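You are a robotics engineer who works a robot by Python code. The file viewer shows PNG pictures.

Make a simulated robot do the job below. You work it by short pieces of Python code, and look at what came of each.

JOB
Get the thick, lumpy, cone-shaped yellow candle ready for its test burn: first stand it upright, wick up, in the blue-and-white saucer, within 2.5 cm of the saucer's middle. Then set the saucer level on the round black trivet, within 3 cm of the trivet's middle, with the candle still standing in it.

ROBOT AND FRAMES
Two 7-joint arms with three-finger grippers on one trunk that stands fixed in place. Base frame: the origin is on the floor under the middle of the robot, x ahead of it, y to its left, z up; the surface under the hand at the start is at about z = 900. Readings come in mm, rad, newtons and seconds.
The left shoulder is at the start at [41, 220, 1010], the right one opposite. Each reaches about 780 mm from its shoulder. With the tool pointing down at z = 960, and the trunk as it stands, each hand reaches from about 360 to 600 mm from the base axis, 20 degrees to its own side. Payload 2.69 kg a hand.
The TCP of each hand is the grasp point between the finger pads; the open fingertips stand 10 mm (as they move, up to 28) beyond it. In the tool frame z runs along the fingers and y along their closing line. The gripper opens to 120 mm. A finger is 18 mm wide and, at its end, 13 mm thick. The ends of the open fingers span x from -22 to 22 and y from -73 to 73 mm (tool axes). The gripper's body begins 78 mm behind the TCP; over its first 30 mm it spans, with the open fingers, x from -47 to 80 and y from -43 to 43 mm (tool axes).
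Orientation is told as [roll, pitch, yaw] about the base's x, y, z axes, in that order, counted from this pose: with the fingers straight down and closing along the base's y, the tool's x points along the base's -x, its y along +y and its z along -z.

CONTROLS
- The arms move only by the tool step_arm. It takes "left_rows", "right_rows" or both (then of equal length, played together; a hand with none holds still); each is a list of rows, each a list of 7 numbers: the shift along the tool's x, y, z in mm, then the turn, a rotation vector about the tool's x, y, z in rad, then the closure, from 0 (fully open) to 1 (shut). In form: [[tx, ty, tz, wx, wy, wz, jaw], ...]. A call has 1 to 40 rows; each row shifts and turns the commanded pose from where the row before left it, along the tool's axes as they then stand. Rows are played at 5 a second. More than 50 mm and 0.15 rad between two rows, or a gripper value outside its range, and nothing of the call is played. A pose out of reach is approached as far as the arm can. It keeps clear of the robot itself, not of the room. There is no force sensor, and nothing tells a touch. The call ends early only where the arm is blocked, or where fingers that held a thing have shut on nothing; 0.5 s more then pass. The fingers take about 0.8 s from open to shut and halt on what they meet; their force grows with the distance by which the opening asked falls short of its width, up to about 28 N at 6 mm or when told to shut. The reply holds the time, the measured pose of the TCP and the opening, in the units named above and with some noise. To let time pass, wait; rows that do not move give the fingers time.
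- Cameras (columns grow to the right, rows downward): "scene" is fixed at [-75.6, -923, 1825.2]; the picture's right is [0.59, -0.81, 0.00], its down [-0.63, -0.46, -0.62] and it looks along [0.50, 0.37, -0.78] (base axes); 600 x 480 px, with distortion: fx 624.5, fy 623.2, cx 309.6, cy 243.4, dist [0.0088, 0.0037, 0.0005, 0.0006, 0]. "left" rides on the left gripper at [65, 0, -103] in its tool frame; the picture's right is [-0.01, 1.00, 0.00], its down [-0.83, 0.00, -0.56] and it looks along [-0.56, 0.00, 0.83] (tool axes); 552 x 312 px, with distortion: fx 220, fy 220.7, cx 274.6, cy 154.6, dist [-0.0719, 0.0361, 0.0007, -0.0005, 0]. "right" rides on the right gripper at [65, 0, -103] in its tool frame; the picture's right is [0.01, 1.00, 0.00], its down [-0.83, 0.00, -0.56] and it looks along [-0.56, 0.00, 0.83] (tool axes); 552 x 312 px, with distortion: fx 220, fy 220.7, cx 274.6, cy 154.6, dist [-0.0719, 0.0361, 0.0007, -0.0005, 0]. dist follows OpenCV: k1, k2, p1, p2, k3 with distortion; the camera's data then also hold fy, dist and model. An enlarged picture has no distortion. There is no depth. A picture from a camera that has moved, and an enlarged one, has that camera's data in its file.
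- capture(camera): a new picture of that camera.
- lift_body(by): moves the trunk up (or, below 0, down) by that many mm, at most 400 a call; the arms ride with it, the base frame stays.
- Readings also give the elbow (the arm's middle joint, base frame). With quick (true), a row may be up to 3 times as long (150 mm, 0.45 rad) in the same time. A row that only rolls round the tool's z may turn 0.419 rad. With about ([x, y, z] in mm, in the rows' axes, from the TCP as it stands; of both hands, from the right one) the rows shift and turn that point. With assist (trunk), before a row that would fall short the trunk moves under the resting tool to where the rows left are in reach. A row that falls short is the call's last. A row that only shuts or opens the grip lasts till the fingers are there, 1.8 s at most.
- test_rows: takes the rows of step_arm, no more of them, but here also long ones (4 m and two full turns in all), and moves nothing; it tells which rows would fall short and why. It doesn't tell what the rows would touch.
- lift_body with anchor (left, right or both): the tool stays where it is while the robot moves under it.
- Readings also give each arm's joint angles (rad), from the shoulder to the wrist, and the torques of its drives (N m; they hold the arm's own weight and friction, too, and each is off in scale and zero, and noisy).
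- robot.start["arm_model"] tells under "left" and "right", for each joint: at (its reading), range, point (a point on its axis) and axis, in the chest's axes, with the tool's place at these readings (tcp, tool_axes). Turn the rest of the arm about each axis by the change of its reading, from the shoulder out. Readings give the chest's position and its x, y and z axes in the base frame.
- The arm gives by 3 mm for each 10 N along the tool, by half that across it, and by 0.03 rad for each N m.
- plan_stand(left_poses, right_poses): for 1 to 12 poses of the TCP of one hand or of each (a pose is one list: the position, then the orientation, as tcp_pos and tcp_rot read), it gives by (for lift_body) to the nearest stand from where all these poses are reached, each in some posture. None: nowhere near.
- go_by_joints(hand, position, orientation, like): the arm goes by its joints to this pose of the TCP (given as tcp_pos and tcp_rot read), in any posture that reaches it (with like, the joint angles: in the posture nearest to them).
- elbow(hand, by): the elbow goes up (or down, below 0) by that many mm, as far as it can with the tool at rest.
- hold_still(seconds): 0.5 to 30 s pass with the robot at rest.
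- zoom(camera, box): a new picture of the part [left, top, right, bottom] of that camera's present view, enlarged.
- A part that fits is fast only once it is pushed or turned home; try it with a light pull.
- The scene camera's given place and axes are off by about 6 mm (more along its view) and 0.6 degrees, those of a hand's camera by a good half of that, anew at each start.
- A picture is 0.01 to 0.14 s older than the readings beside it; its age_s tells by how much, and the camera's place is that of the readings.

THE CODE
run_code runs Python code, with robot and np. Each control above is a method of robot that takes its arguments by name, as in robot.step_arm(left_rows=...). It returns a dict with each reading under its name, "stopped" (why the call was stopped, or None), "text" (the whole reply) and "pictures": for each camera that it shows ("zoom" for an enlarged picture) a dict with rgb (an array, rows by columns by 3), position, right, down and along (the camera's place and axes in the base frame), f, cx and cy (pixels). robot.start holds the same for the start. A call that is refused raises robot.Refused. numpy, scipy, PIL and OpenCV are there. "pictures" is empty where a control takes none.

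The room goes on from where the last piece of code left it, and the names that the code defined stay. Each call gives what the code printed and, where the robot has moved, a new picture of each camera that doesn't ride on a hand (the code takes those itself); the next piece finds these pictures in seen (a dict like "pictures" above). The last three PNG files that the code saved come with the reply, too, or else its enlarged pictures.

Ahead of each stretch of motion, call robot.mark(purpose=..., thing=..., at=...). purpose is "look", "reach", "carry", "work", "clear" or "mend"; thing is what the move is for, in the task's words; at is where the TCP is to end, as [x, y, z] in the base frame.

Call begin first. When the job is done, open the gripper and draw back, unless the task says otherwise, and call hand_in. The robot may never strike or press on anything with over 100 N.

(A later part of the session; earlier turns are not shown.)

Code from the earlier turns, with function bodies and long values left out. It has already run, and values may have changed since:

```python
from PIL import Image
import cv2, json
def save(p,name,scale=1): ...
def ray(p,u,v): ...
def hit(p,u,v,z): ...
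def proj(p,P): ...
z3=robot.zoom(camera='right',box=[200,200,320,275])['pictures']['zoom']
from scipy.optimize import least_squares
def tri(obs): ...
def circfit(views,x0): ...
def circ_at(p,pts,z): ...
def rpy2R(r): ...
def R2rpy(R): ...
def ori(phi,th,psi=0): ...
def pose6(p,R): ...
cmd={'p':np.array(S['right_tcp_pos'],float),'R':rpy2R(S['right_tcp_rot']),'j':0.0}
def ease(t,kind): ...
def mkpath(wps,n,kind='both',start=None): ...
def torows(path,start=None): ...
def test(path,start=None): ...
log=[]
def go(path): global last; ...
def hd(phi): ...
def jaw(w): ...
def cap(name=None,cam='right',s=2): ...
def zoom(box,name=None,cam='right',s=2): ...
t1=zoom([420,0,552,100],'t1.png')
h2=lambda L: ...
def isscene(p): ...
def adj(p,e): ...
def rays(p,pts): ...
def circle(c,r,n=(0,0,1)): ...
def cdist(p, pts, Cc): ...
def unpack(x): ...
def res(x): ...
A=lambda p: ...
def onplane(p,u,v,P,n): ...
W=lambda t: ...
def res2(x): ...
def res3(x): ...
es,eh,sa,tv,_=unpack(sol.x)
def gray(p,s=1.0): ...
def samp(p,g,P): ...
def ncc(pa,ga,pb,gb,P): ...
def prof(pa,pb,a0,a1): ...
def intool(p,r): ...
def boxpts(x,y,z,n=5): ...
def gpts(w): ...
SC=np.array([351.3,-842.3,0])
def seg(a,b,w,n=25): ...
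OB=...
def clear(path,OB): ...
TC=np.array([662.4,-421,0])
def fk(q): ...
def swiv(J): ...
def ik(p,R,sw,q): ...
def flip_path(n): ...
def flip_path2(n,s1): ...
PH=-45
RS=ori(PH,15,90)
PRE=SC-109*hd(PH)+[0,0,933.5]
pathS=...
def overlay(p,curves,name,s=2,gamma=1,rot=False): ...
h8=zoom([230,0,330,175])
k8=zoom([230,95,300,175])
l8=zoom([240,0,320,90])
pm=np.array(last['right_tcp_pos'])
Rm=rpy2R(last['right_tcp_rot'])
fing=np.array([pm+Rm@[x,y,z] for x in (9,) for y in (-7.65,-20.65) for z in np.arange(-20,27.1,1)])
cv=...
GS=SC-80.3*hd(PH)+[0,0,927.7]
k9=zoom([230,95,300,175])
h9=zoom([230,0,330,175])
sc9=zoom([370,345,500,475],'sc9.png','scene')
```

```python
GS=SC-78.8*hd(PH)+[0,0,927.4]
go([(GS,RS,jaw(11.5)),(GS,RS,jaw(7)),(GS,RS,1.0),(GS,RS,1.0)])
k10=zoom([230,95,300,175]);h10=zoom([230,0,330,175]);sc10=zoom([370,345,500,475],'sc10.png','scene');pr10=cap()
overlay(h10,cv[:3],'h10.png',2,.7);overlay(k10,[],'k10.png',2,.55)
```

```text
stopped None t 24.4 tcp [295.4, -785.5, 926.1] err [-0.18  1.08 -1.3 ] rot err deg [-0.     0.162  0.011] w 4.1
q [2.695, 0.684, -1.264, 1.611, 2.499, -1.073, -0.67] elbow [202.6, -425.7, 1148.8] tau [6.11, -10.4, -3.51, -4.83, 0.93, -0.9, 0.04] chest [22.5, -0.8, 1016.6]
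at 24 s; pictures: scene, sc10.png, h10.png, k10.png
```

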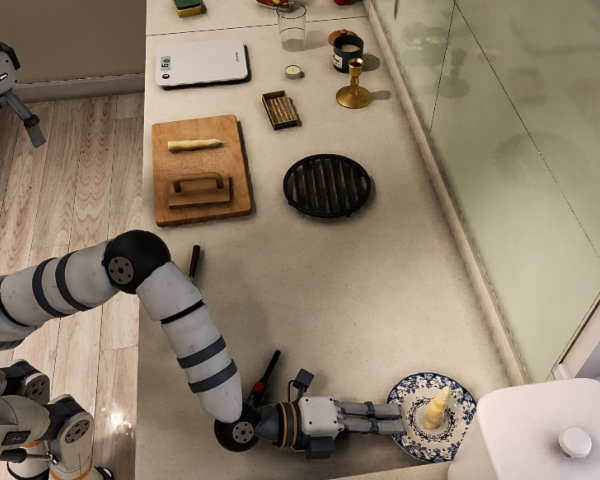

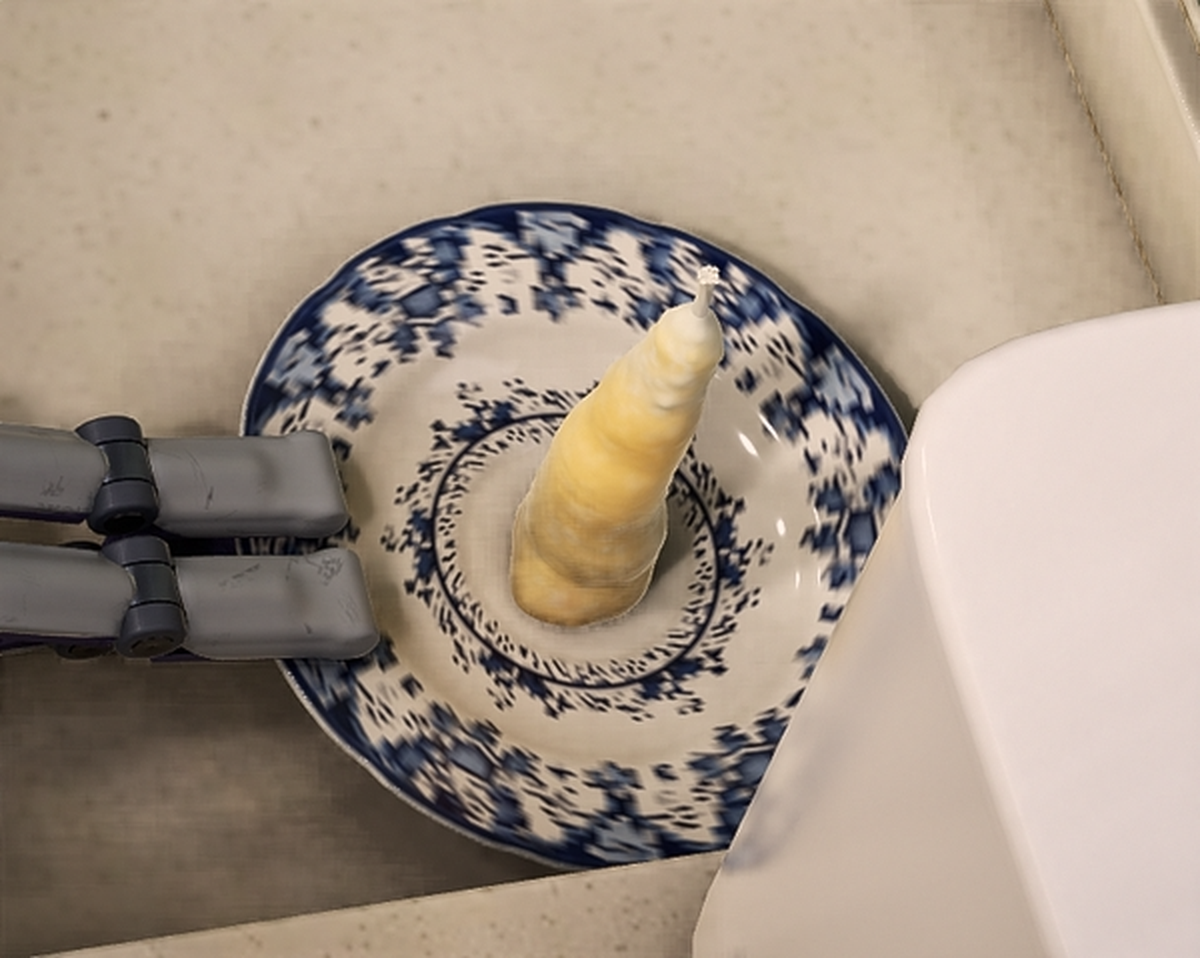

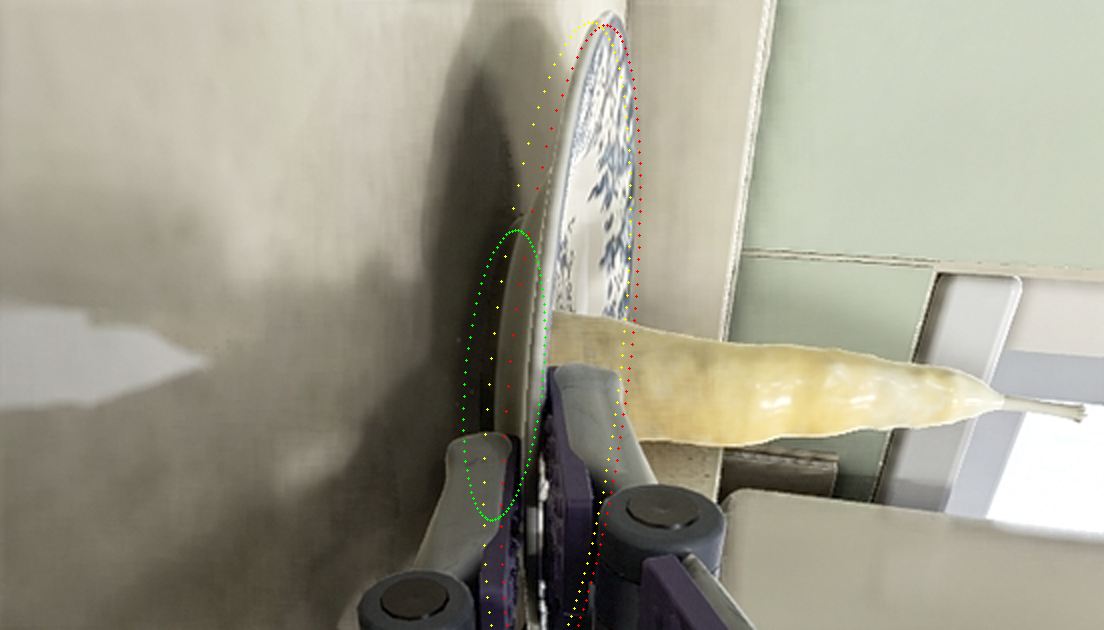

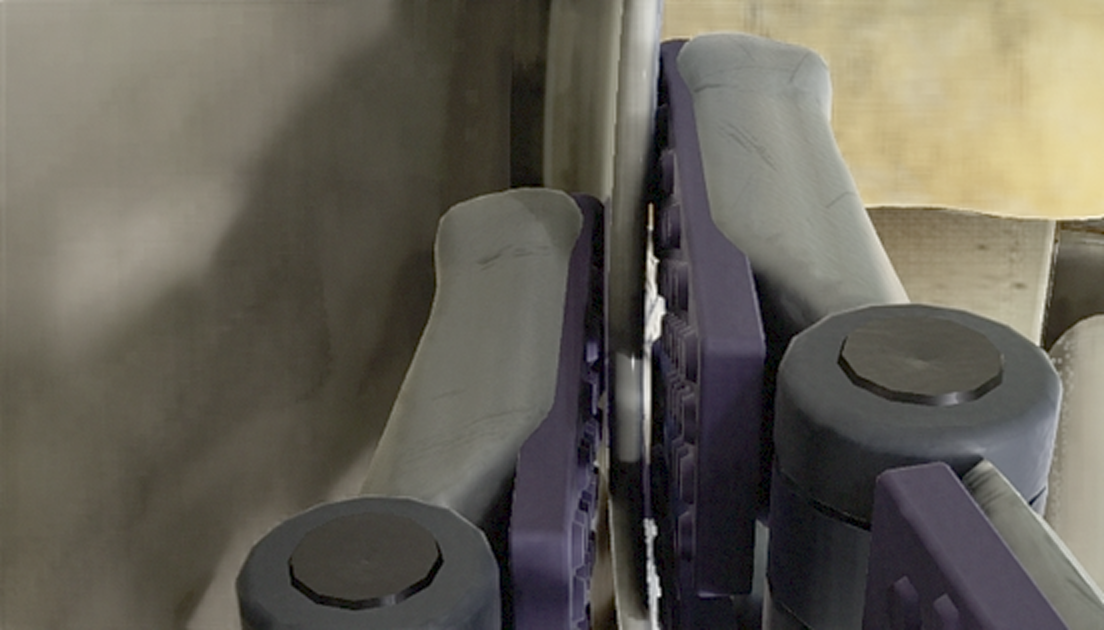

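```python
wk9=tri([(A(sc9),*h2([(675,289)])[0]),(A(h9),*h2([(1079,422)])[0])]);wk10=tri([(A(sc10),*h2([(708,275)])[0]),(A(h10),*h2([(1082,413)])[0])])
print(wk9,wk10,(wk10[0]-wk9[0])@hd(-45),(wk10[0]-wk9[0])@hd(45))
robot.mark(purpose='carry',thing='blue-and-white saucer with the candle',at=list(TC-79*hd(8)+[0,0,942]))
L1=GS+4*hd(45)+[0,0,10];RL=ori(PH,12,90)
go(mkpath([(L1,RL,1.0)],5))
h11=zoom([230,0,330,175]);sc11=zoom([370,345,500,475],'sc11.png','scene');pr11=cap()
overlay(h11,[],'h11.png',2,.7)
zt2=zoom([275,145,380,228],None,'scene');overlay(zt2,[(circle(tv[:3],tv[3])[::3],(255,0,0))],'zt2.png',2,.45)
```

```text
(array([ 353.419, -842.077, 1027.279]), [0.9, 0.9]) (array([ 358.771, -845.969, 1028.591]), [0.7, 0.7]) 6.536162059270125 1.0329213983396517
stopped None t 25.7 tcp [299.1, -783.8, 936.2] err [ 0.692 -0.048 -1.2  ] rot err deg [ 0.136  0.217 -0.161] w 4.1
q [2.704, 0.675, -1.26, 1.634, 2.55, -1.107, -0.709] elbow [199.1, -420.8, 1147.2] tau [6.19, -11.02, -3.66, -5.38, 1.29, -1.26, 0.0] chest [22.6, -1.0, 1016.6]
at 26 s; pictures: scene, sc11.png, h11.png, zt2.png
```

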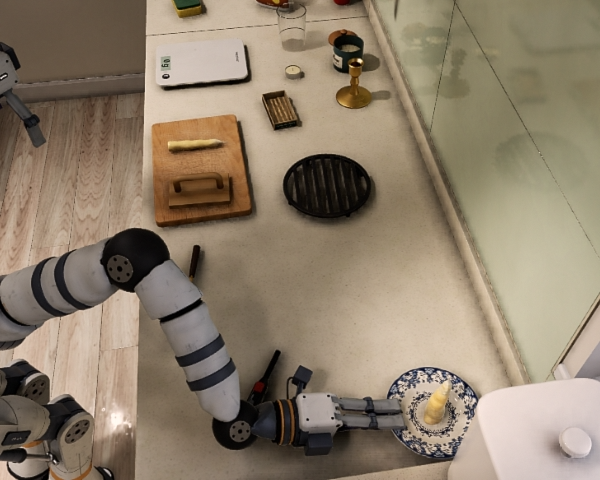

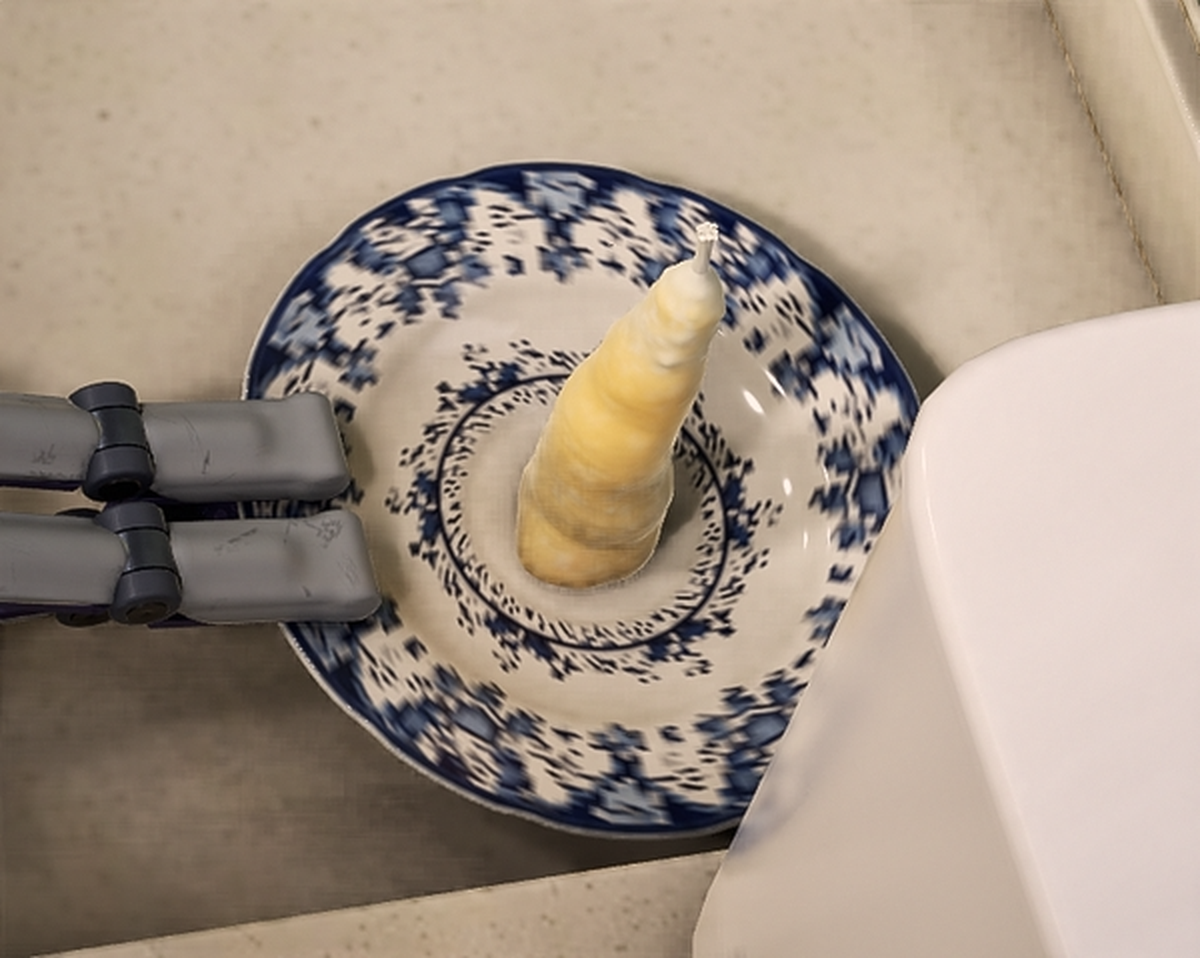

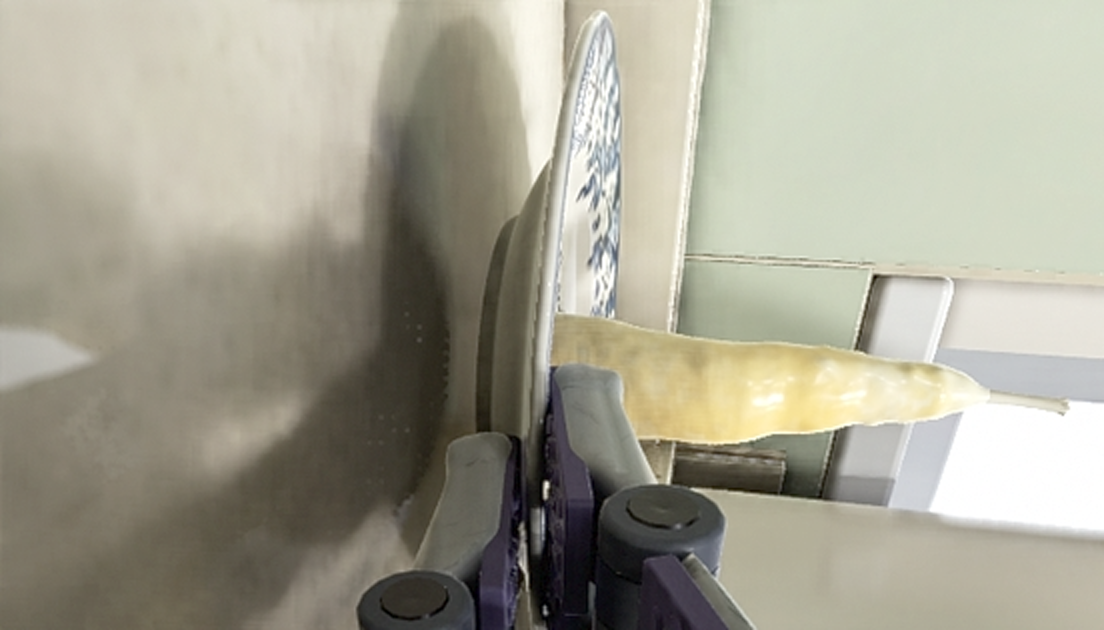

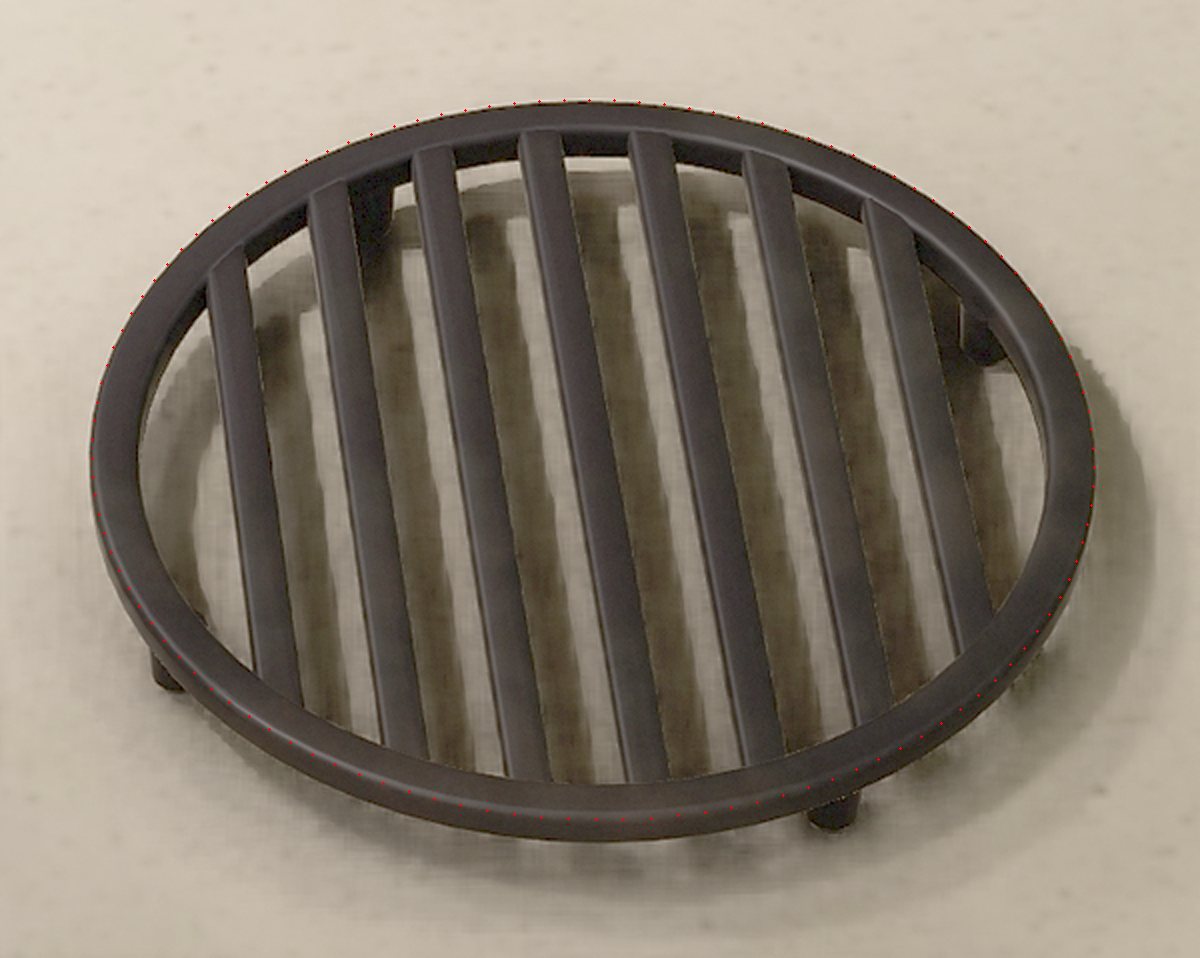

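```python
wk11=tri([(A(sc11),*h2([(708,232)])[0]),(A(h11),*h2([(1067,406)])[0])]);print(wk11)
def tl(X,r): return rpy2R(r['right_tcp_rot']).T@(X-np.array(r['right_tcp_pos']))
a,b=tl(wk10[0],log[-2]),tl(wk11[0],log[-1]);print(a,b,'sag',np.degrees(np.arctan2(a[1],a[2]-18)-np.arctan2(b[1],b[2]-18)))
ring11=h2([(560,377),(500,392),(455,435),(440,495),(460,570),(520,632),(595,649),(665,627),(715,570),(725,510),(705,455)])
ring9=h2([(550,418),(490,434),(447,477),(431,540),(460,630),(520,680),(590,690),(660,665),(705,612),(716,565),(695,497)])
print(circ_at(A(sc9),ring9,906.3),[circ_at(A(sc11),ring11,z)[0] for z in (918,920,922)])
inner=h2([(595,131),(700,140),(820,180),(940,253),(1010,340),(1045,450),(1030,550),(920,680),(820,740),(700,777),(590,786),(470,771),(340,727),(220,638),(150,530),(138,450),(170,320),(280,217),(385,163),(490,138)])
for z in (914,916,918,920,922): print(z,circ_at(A(zt2),inner,z))
feet=np.array([hit(A(zt2),*uv,900) for uv in h2([(173,677),(831,814),(984,352),(372,232)])]);print(feet,feet.mean(0))
in1=h2([(1100,195),(1000,225),(900,259),(800,298),(700,341),(600,390),(500,452),(455,492),(447,520)])
in3=h2([(257,300),(280,258),(330,220),(400,188),(480,174),(560,174),(640,189),(720,225),(775,275),(795,325)])
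for z in (914,916,918,920,922): print(z,circ_at(A(t1),in1,z),circ_at(A(z3),in3,z))
```

```text
(array([ 359.794, -842.885, 1041.175]), [0.8, 0.8])
[  1.83  121.783  57.814] [  1.27  120.556  60.492] sag 1.312166844160048
(array([ 351.322, -841.91 ,   29.881]), np.float64(0.5601073010394525)) [array([ 355.182, -840.059,   29.769]), array([ 354.23 , -840.245,   29.704]), array([ 353.278, -840.431,   29.639])]
914 (array([ 663.48 , -419.648,   81.14 ]), np.float64(0.4093645757687251))
916 (array([ 661.858, -420.752,   80.963]), np.float64(0.4084704164598603))
918 (array([ 660.237, -421.856,   80.786]), np.float64(0.4075762571510172))
920 (array([ 658.616, -422.959,   80.608]), np.float64(0.4066820978421394))
922 (array([ 656.995, -424.063,   80.431]), np.float64(0.40578793853327927))
[[ 584.283 -386.34   900.   ]
 [ 627.114 -497.604  900.   ]
 [ 737.266 -456.176  900.   ]
 [ 695.302 -347.311  900.   ]] [ 660.991 -421.858  900.   ]
914 (array([ 668.198, -422.242,   81.124]), np.float64(0.31814061974649926)) (array([ 665.3  , -419.433,   81.482]), np.float64(0.3853885508588327))
916 (array([ 661.861, -423.165,   79.636]), np.float64(0.31230512690064655)) (array([ 662.364, -419.182,   80.982]), np.float64(0.3830225585038917))
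918 (array([ 655.525, -424.088,   78.148]), np.float64(0.3064696340547755)) (array([ 659.429, -418.931,   80.482]), np.float64(0.38065656614896787))
920 (array([ 649.188, -425.012,   76.66 ]), np.float64(0.30063414120891724)) (array([ 656.493, -418.68 ,   79.982]), np.float64(0.378290573794047))
922 (array([ 642.852, -425.935,   75.172]), np.float64(0.29479864836306796)) (array([ 653.558, -418.429,   79.481]), np.float64(0.37592458143911156))
at 26 s; pictures: none, as the robot has not moved
```

```python
TC=np.array([661.5,-421.5,0]);PH1=8;THL=10.4
c0=(cmd['p']+79*hd(PH))*[1,1,0]
n=32;path=[]
for i in range(1,n+1):
    t=i/n;s=ease(t,'jerk');ph=PH+(PH1-PH)*s
    z=cmd['p'][2]+(974-cmd['p'][2])*ease(min(t/.33,1),'both')-(974-953)*ease(max((t-.7)/.3,0),'both')
    th=12+(THL-12)*ease(min(t/.2,1),'both')
    path.append((c0+(TC-c0)*s-79*hd(ph)+[0,0,z],ori(ph,th,90),1.0))
OB2={'lighter':OB['lighter'],'ledge':OB['ledge'],'board':np.vstack([seg((512,-349,920),(382,-227,920),1),seg((512,-349,920),(716,-131,920),1),seg((498,-305,940),(418,-220,940),1),seg((520,-275,975),(456,-210,975),5)])}
clear(path[::2],OB2);t=test(path)
if 'every row' in t['text']:
    go(path)
    pr12=cap('r12.png');h12=zoom([230,0,330,175]);overlay(h12,[(circle(TC+[0,0,916],81)[::2],(255,0,0))],'h12.png',2,.7);sc12=zoom([265,120,395,228],'sc12.png','scene')
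```

```text
lighter [14, 16, 23, 30, 30, 28, 30, 36, 40, 61, 82, 95, 101, 105, 107, 106]
ledge [37, 39, 47, 62, 85, 107, 130, 156, 186, 218, 248, 276, 297, 312, 319, 321]
board [373, 372, 365, 352, 330, 300, 266, 229, 191, 155, 123, 98, 78, 63, 52, 48]
low [912, 917, 926, 936, 944, 946, 946, 946, 946, 946, 946, 946, 942, 936, 929, 925]
max step 26.3 0.054
every row is in reach
stopped None t 32.4 tcp [583.4, -433.4, 951.7] err [ 0.131 -0.905 -1.3  ] rot err deg [-0.172 -0.008 -0.105] w 4.1
q [2.555, 0.089, -0.822, 1.723, 2.412, -1.339, -0.73] elbow [288.4, -267.1, 1158.0] tau [13.13, -3.28, -3.23, -5.08, 1.35, -1.17, 0.02] chest [22.2, -0.9, 1017.6]
at 32 s; pictures: scene, r12.png, h12.png, sc12.png
```

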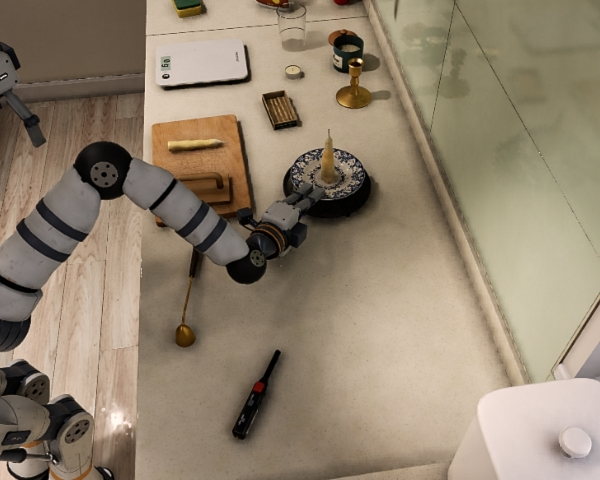

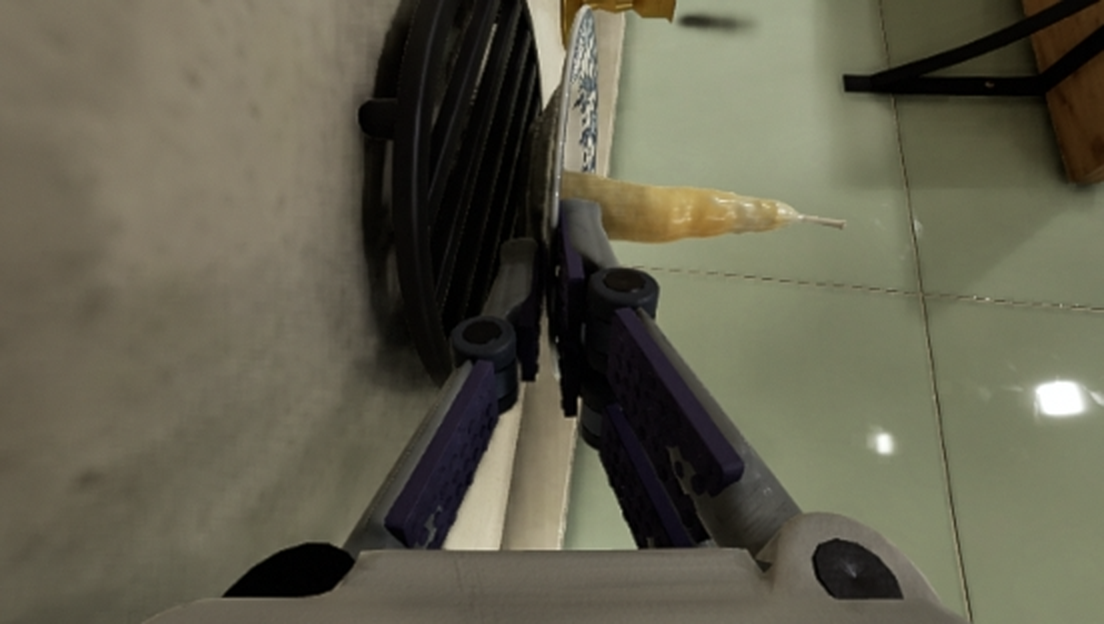

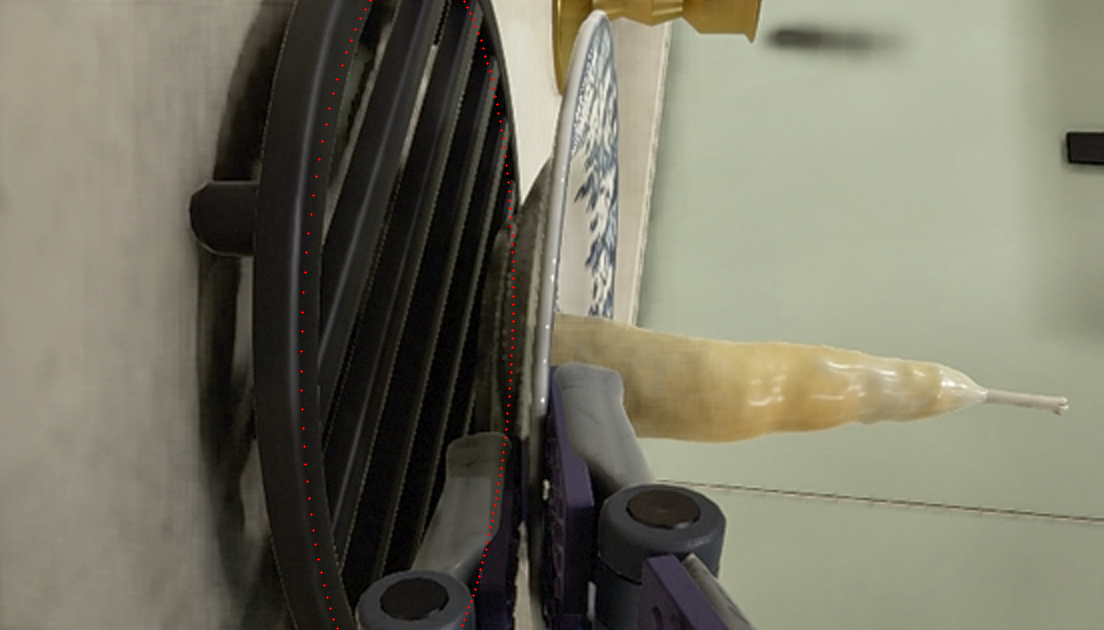

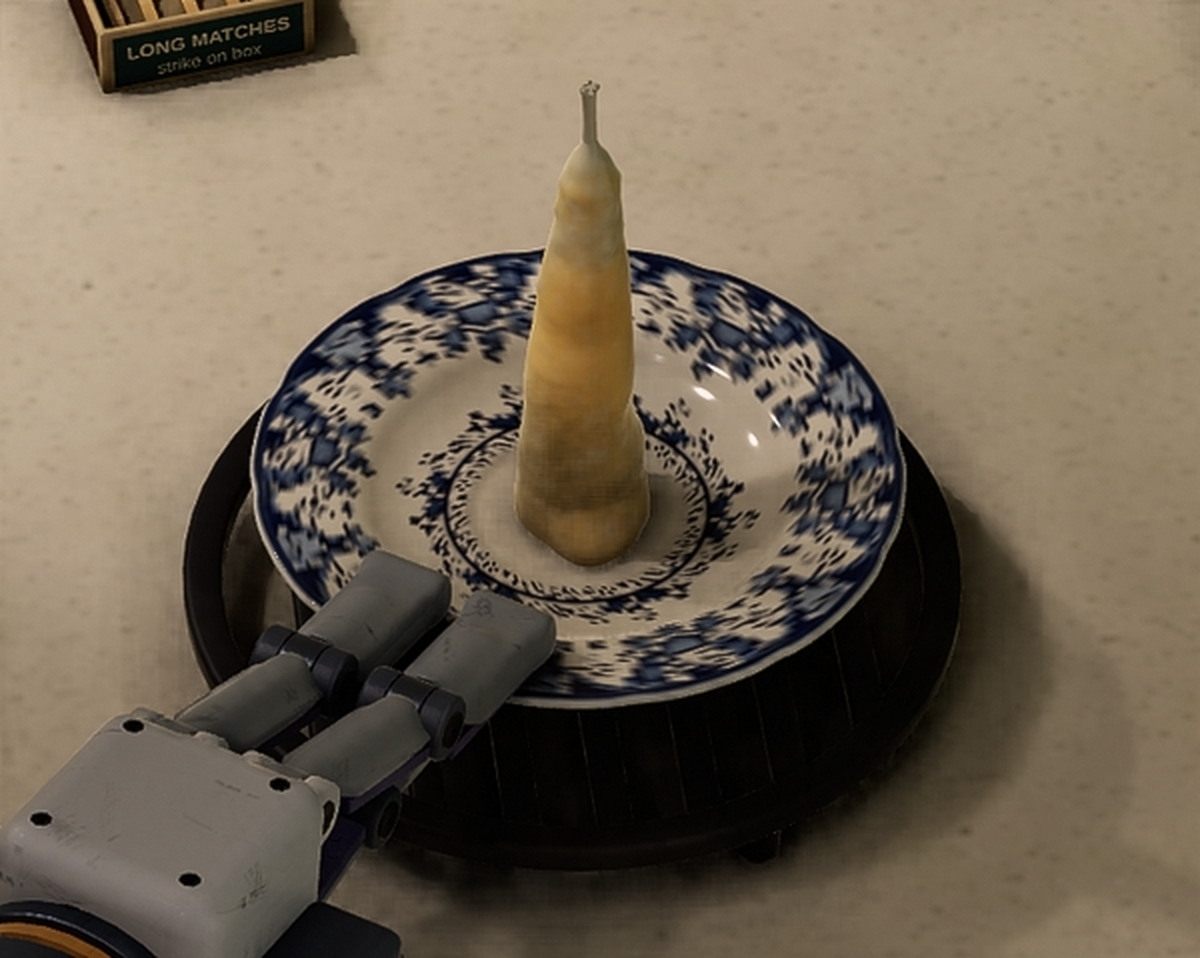

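```python
m12=zoom([160,20,280,170]);
in12=h2([(375,5),(346,90),(329,170),(321,260),(319,350),(324,450),(336,550),(350,615)])
f=lambda x:np.r_[cdist(A(zt2),inner,circle(x[:3],x[3])),cdist(A(h12),in12,circle(x[:3],x[3]))]
s=least_squares(f,[661.5,-421.5,916,81]);print(s.x,s.fun.round(1))
TV=s.x
wk12=tri([(A(sc12),*h2([(590,89)])[0]),(A(h12),*h2([(1065,405)])[0])]);print(wk12,tl(wk12[0],last))
ring12=h2([(500,433),(462,465),(447,510),(470,565),(520,594),(580,602),(650,586),(698,547),(708,510),(690,465),(655,437)])
zf=wk12[0][2]-127.3
print('foot z',zf,circ_at(A(sc12),ring12,zf+6.3))
overlay(m12,[(circle(TV[:3],TV[3])[::2],(255,0,0)),(circle([661.5,-422,zf],36.5)[::4],(0,255,0))],'m12.png',2,.5)
```

```text
[ 659.656 -422.151  918.923   80.679] [ 0.2 -0.2  0.3 -0.1  0.1 -0.3 -0.5  0.6  0.  -0.5 -0.7 -0.4 -0.3  0.3
  0.1  0.4 -0.5  0.6  0.1  0.3 -1.2 -0.6 -0.6 -0.   0.4  0.9  1.3  1.3]
(array([ 663.081, -419.882, 1057.56 ]), [1.1, 1.1]) [  2.128 118.728  60.311]
foot z 930.2602992700586 (array([ 659.961, -423.17 ,   29.701]), np.float64(0.27812199609340005))
at 32 s; pictures: m12.png
```

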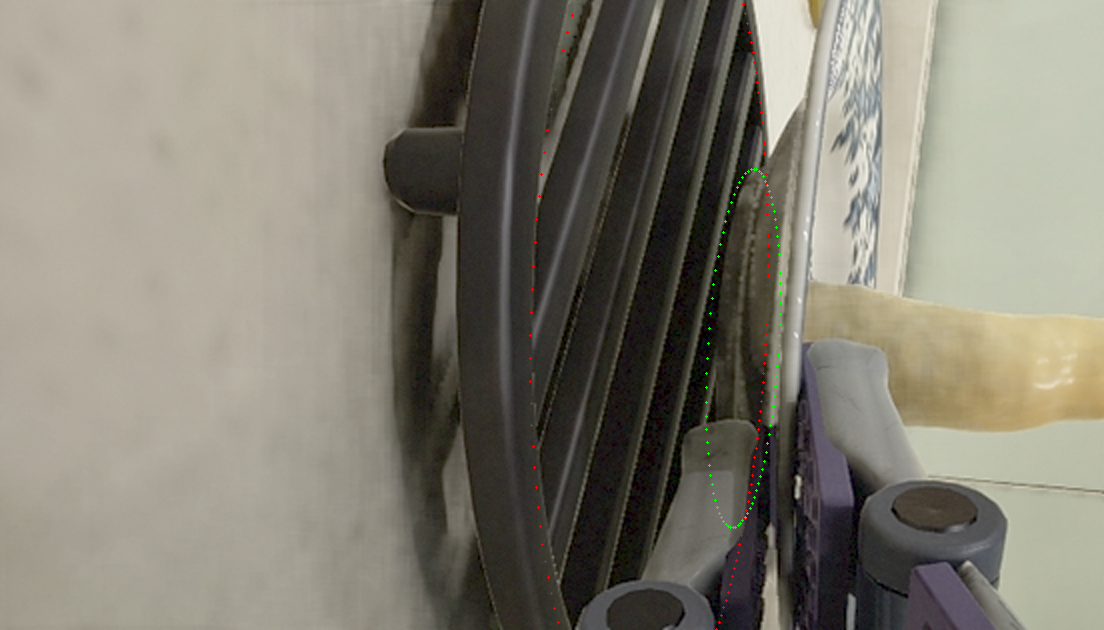

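```python
D=TC-79.5*hd(PH1)+[0,0,944.2];RD=ori(PH1,13,90)
go(mkpath([(D,RD,1.0)],7))
h13=zoom([230,0,330,175]);overlay(h13,[],'h13.png',2,.6);k13=zoom([225,85,300,175]);overlay(k13,[],'k13.png',2,.5);sc13=zoom([265,120,395,228],'sc13.png','scene')
```

```text
stopped None t 34.0 tcp [582.7, -431.7, 943.2] err [-0.074  0.864 -1.   ] rot err deg [ 0.162 -0.33  -0.048] w 4.1
q [2.55, 0.086, -0.824, 1.716, 2.386, -1.312, -0.709] elbow [292.7, -264.8, 1159.1] tau [13.26, -4.17, -3.4, -4.55, 1.1, -0.97, 0.04] chest [22.1, -0.9, 1017.6]
at 34 s; pictures: scene, h13.png, k13.png, sc13.png
```

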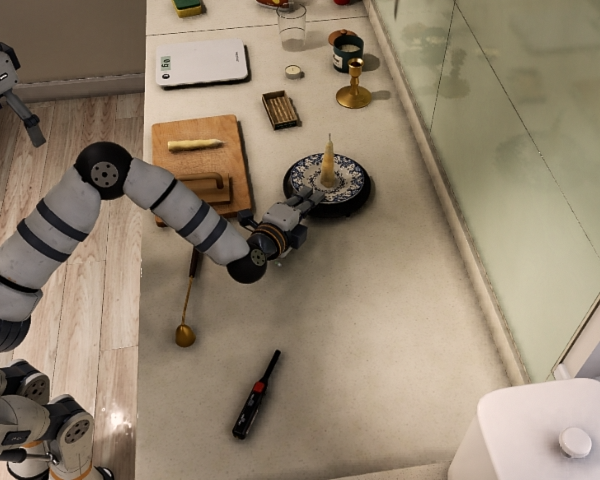

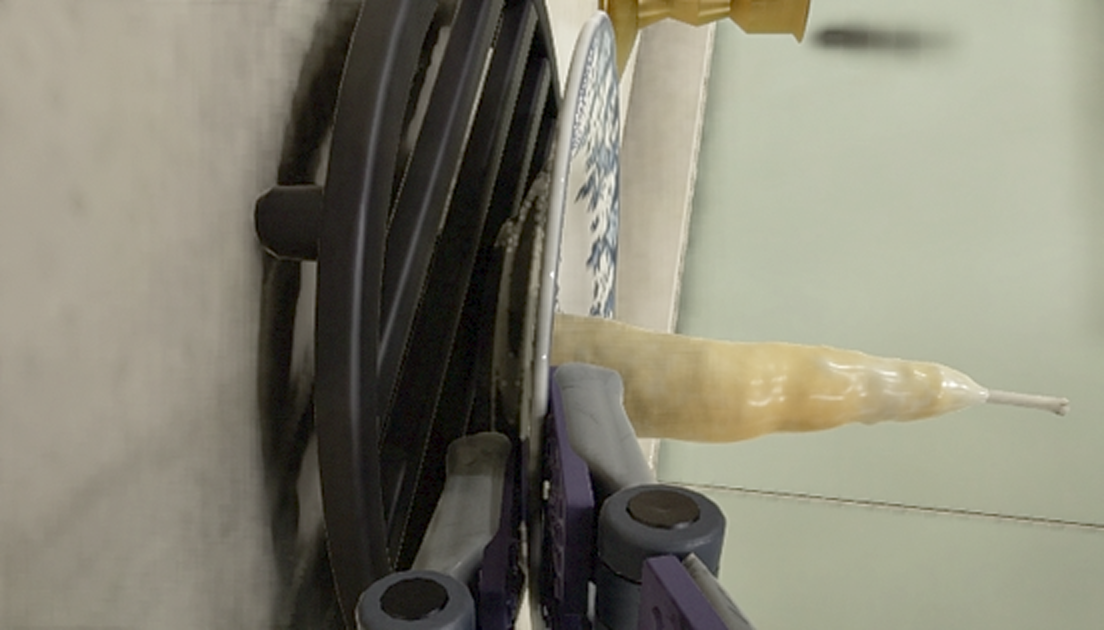

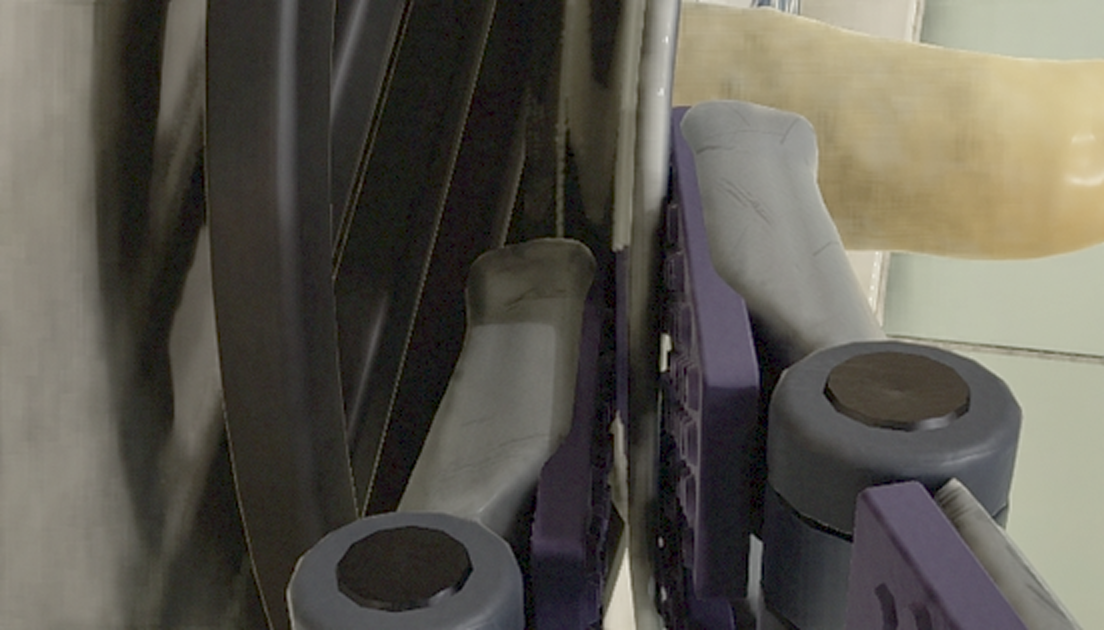

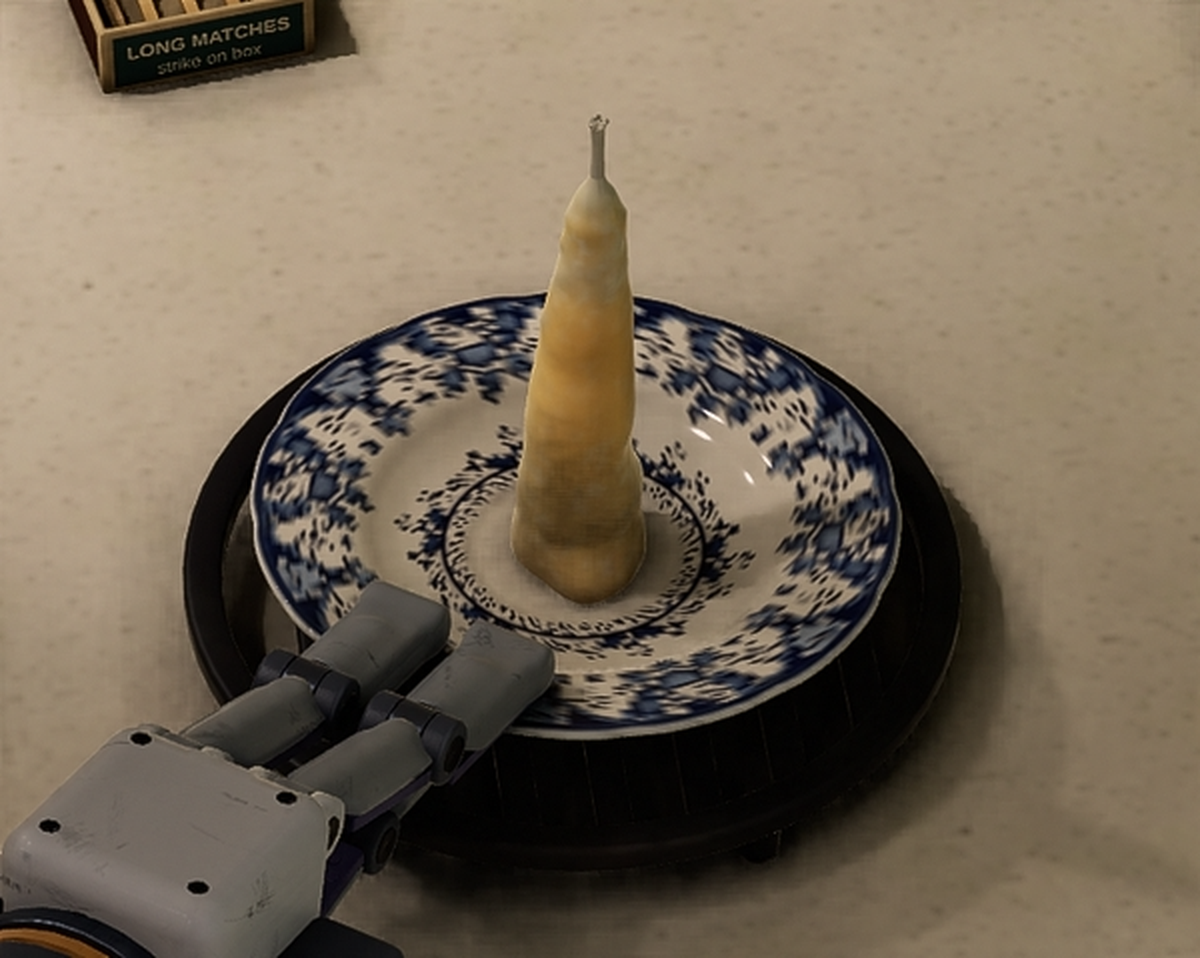

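```python
END=TC-175*hd(PH1)+[0,0,1010]
robot.mark(purpose='clear',thing='blue-and-white saucer with the candle',at=list(END))
D1=D+[0,0,-0.9]
go([(D1,RD,jaw(4)),(D1,RD,jaw(7.2)),(D1-1*hd(PH1),RD,jaw(10.4)),(D1-2*hd(PH1),RD,jaw(13.6)),(D1-2.5*hd(PH1),RD,jaw(13.6))])
h14=zoom([230,0,330,175]);overlay(h14,[(circle([660.5,-422,938.2],73.5)[::3],(255,0,0))],'h14.png',2,.6);k14=zoom([225,85,300,175]);overlay(k14,[],'k14.png',2,.5);sc14=zoom([265,120,395,228],'sc14.png','scene')
```

```text
stopped None t 35.9 tcp [580.6, -433.1, 942.1] err [ 0.302 -0.188 -1.2  ] rot err deg [-0.089 -0.191 -0.219] w 13.6
q [2.552, 0.086, -0.826, 1.728, 2.384, -1.319, -0.719] elbow [288.1, -265.3, 1159.4] tau [12.28, -2.67, -3.57, -3.46, 0.72, -0.71, 0.01] chest [22.1, -0.7, 1017.6]
at 36 s; pictures: scene, h14.png, k14.png, sc14.png
```

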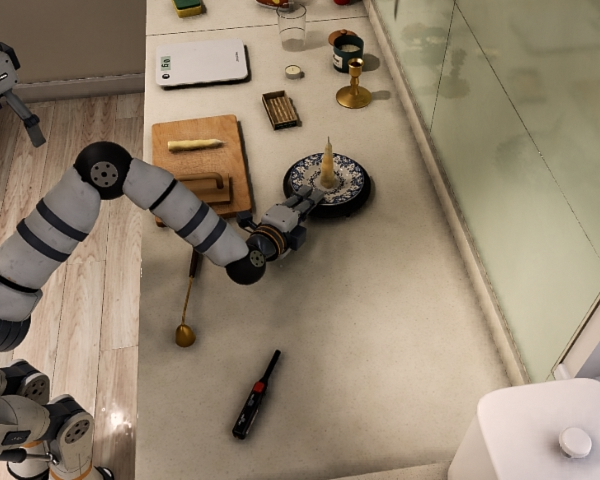

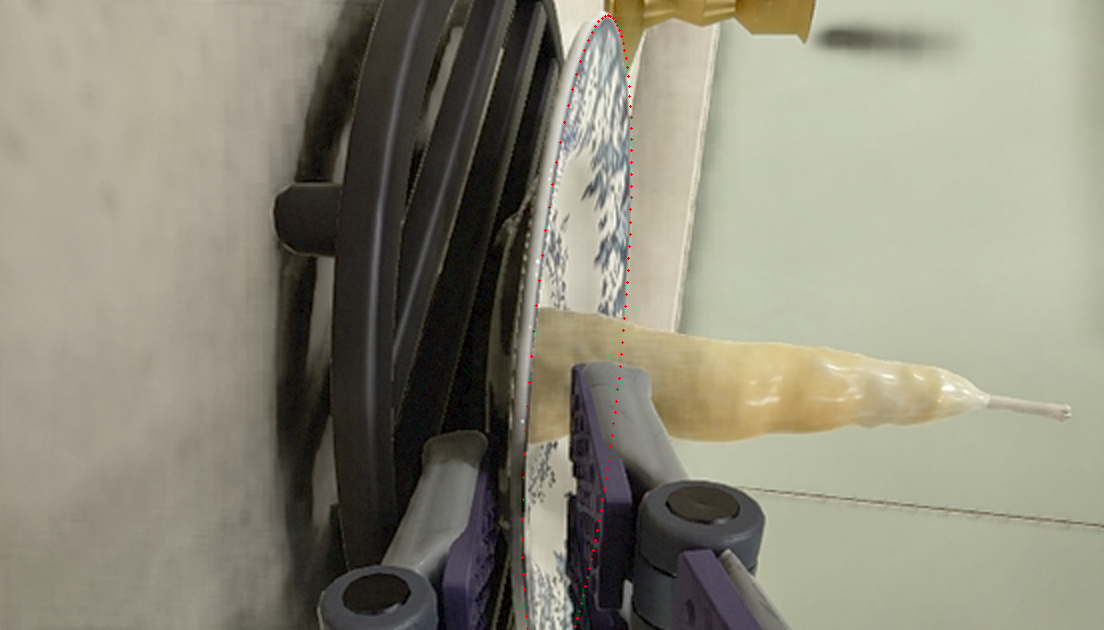

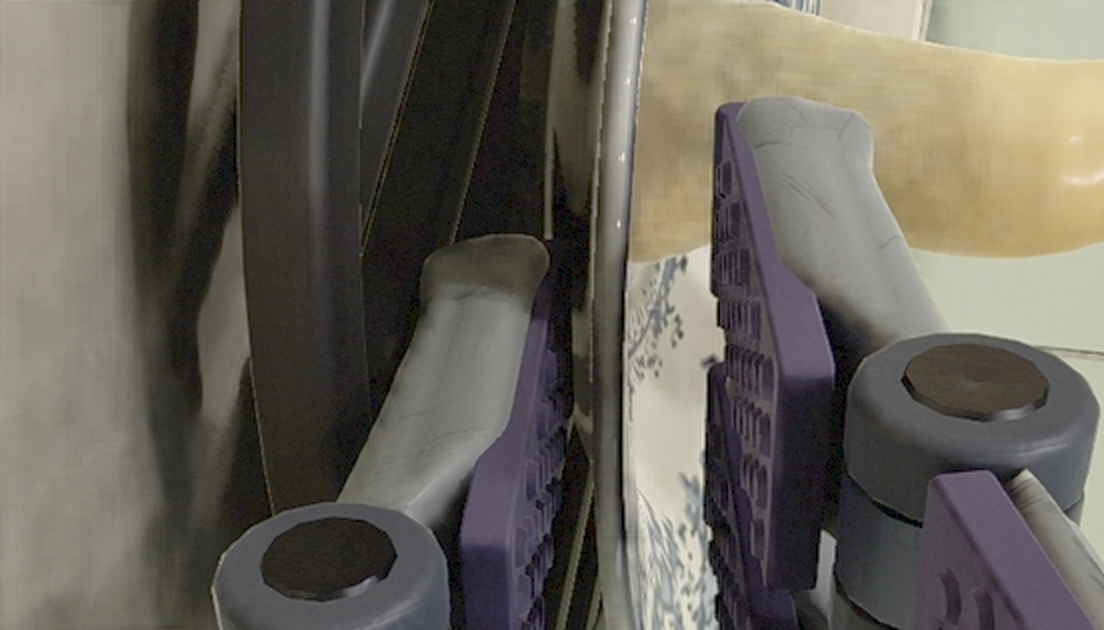

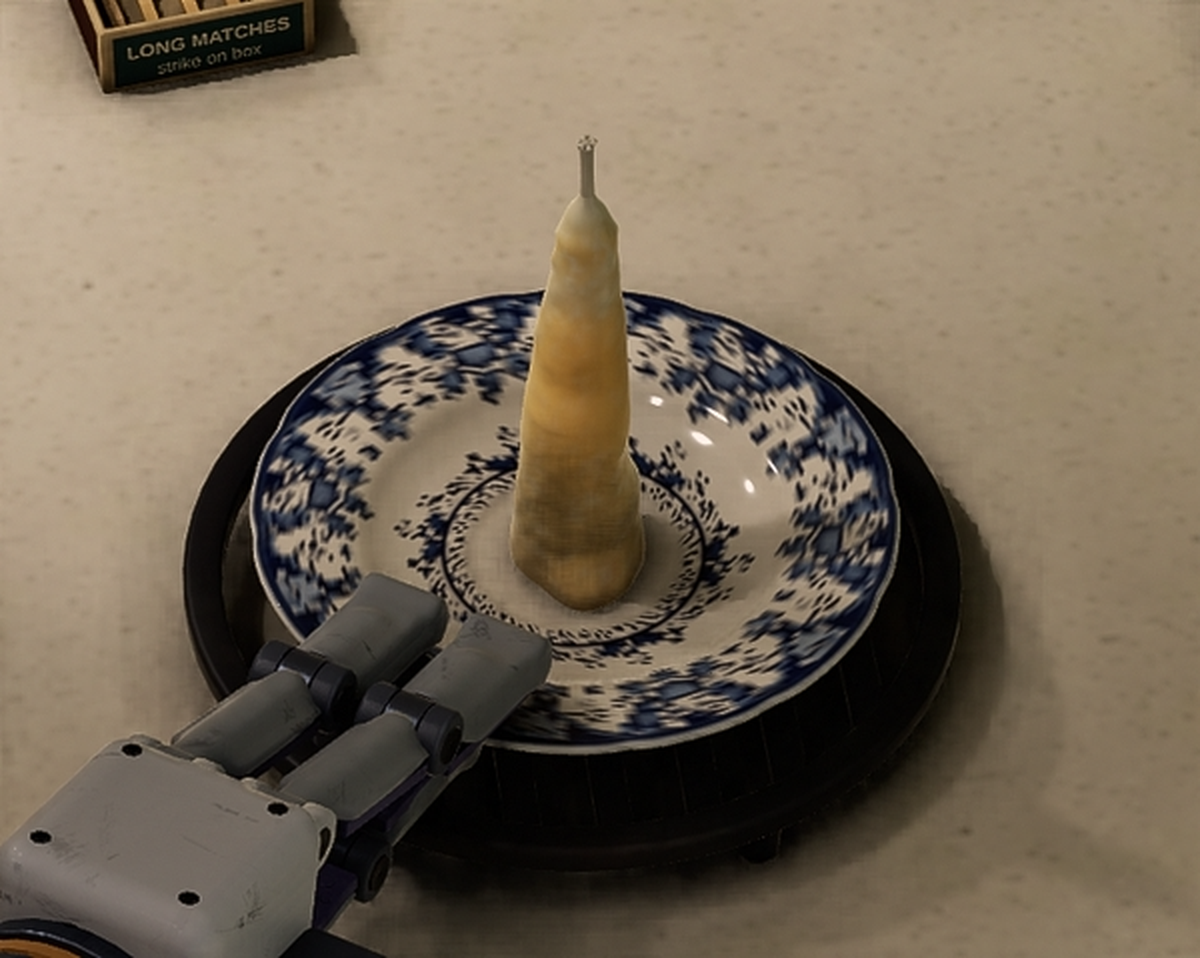

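```python
p0=cmd['p'].copy();zt_=RD[:,2];j0=jaw(13.6)
END=TC-170*hd(PH1)+[0,0,1035]
robot.mark(purpose='clear',thing='blue-and-white saucer with the candle',at=list(END))
path=[(p0-d*zt_+[0,0,dz],RD,j0) for d,dz in ((1,.5),(4,.5),(9,.4),(16,.2),(25,0),(36,0))]
pe=path[-1][0]
for s,sz in zip((.22,.42,.59,.73,.84,.92,.97,1,1),(.06,.18,.35,.54,.72,.87,.96,1,1)):
    q=pe+(END-pe)*[s,s,sz]
    path.append((q,ori(PH1-6*sz,13+7*sz,90),jaw(13.6+(120-13.6)*np.clip((sz-.18)/.82,0,1))))
OB3={'board':OB2['board'],'saucer':np.vstack([circle(TC+[0,0,z+18],r) for r,z in ((74,920),(74,917.5))]),'trivet':circle(TC+[0,0,918],89)}
clear(path,OB3);t=test(path)
if 'every row' in t['text']:
    go(path)
    pr15=cap('r15.png');sc15=zoom([265,120,395,228],'sc15.png','scene');sf=cap('sf.png','scene')
```

```text
board [46, 48, 52, 57, 64, 72, 82, 87, 87, 89, 93, 98, 103, 105, 105]
saucer [3, 3, 1, 1, 8, 19, 31, 44, 55, 68, 82, 97, 107, 113, 113]
trivet [8, 8, 7, 7, 9, 17, 27, 41, 51, 63, 77, 91, 101, 107, 107]
low [920, 920, 921, 923, 925, 927, 933, 943, 946, 950, 955, 960, 964, 966, 966]
max step 17.5 0.031
every row is in reach
stopped None t 39.1 tcp [494.5, -445.3, 1032.4] err [ 1.346 -0.141 -2.6  ] rot err deg [-0.167 -0.136  0.166] w 120.2
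q [2.758, -0.138, -1.18, 1.991, 2.128, -1.4, -0.436] elbow [250.4, -204.9, 1214.2] tau [10.51, -3.0, -4.08, -4.46, 1.16, -0.46, 0.06] chest [22.6, 0.6, 1016.8]
at 39 s; pictures: scene, r15.png, sc15.png, sf.png
```

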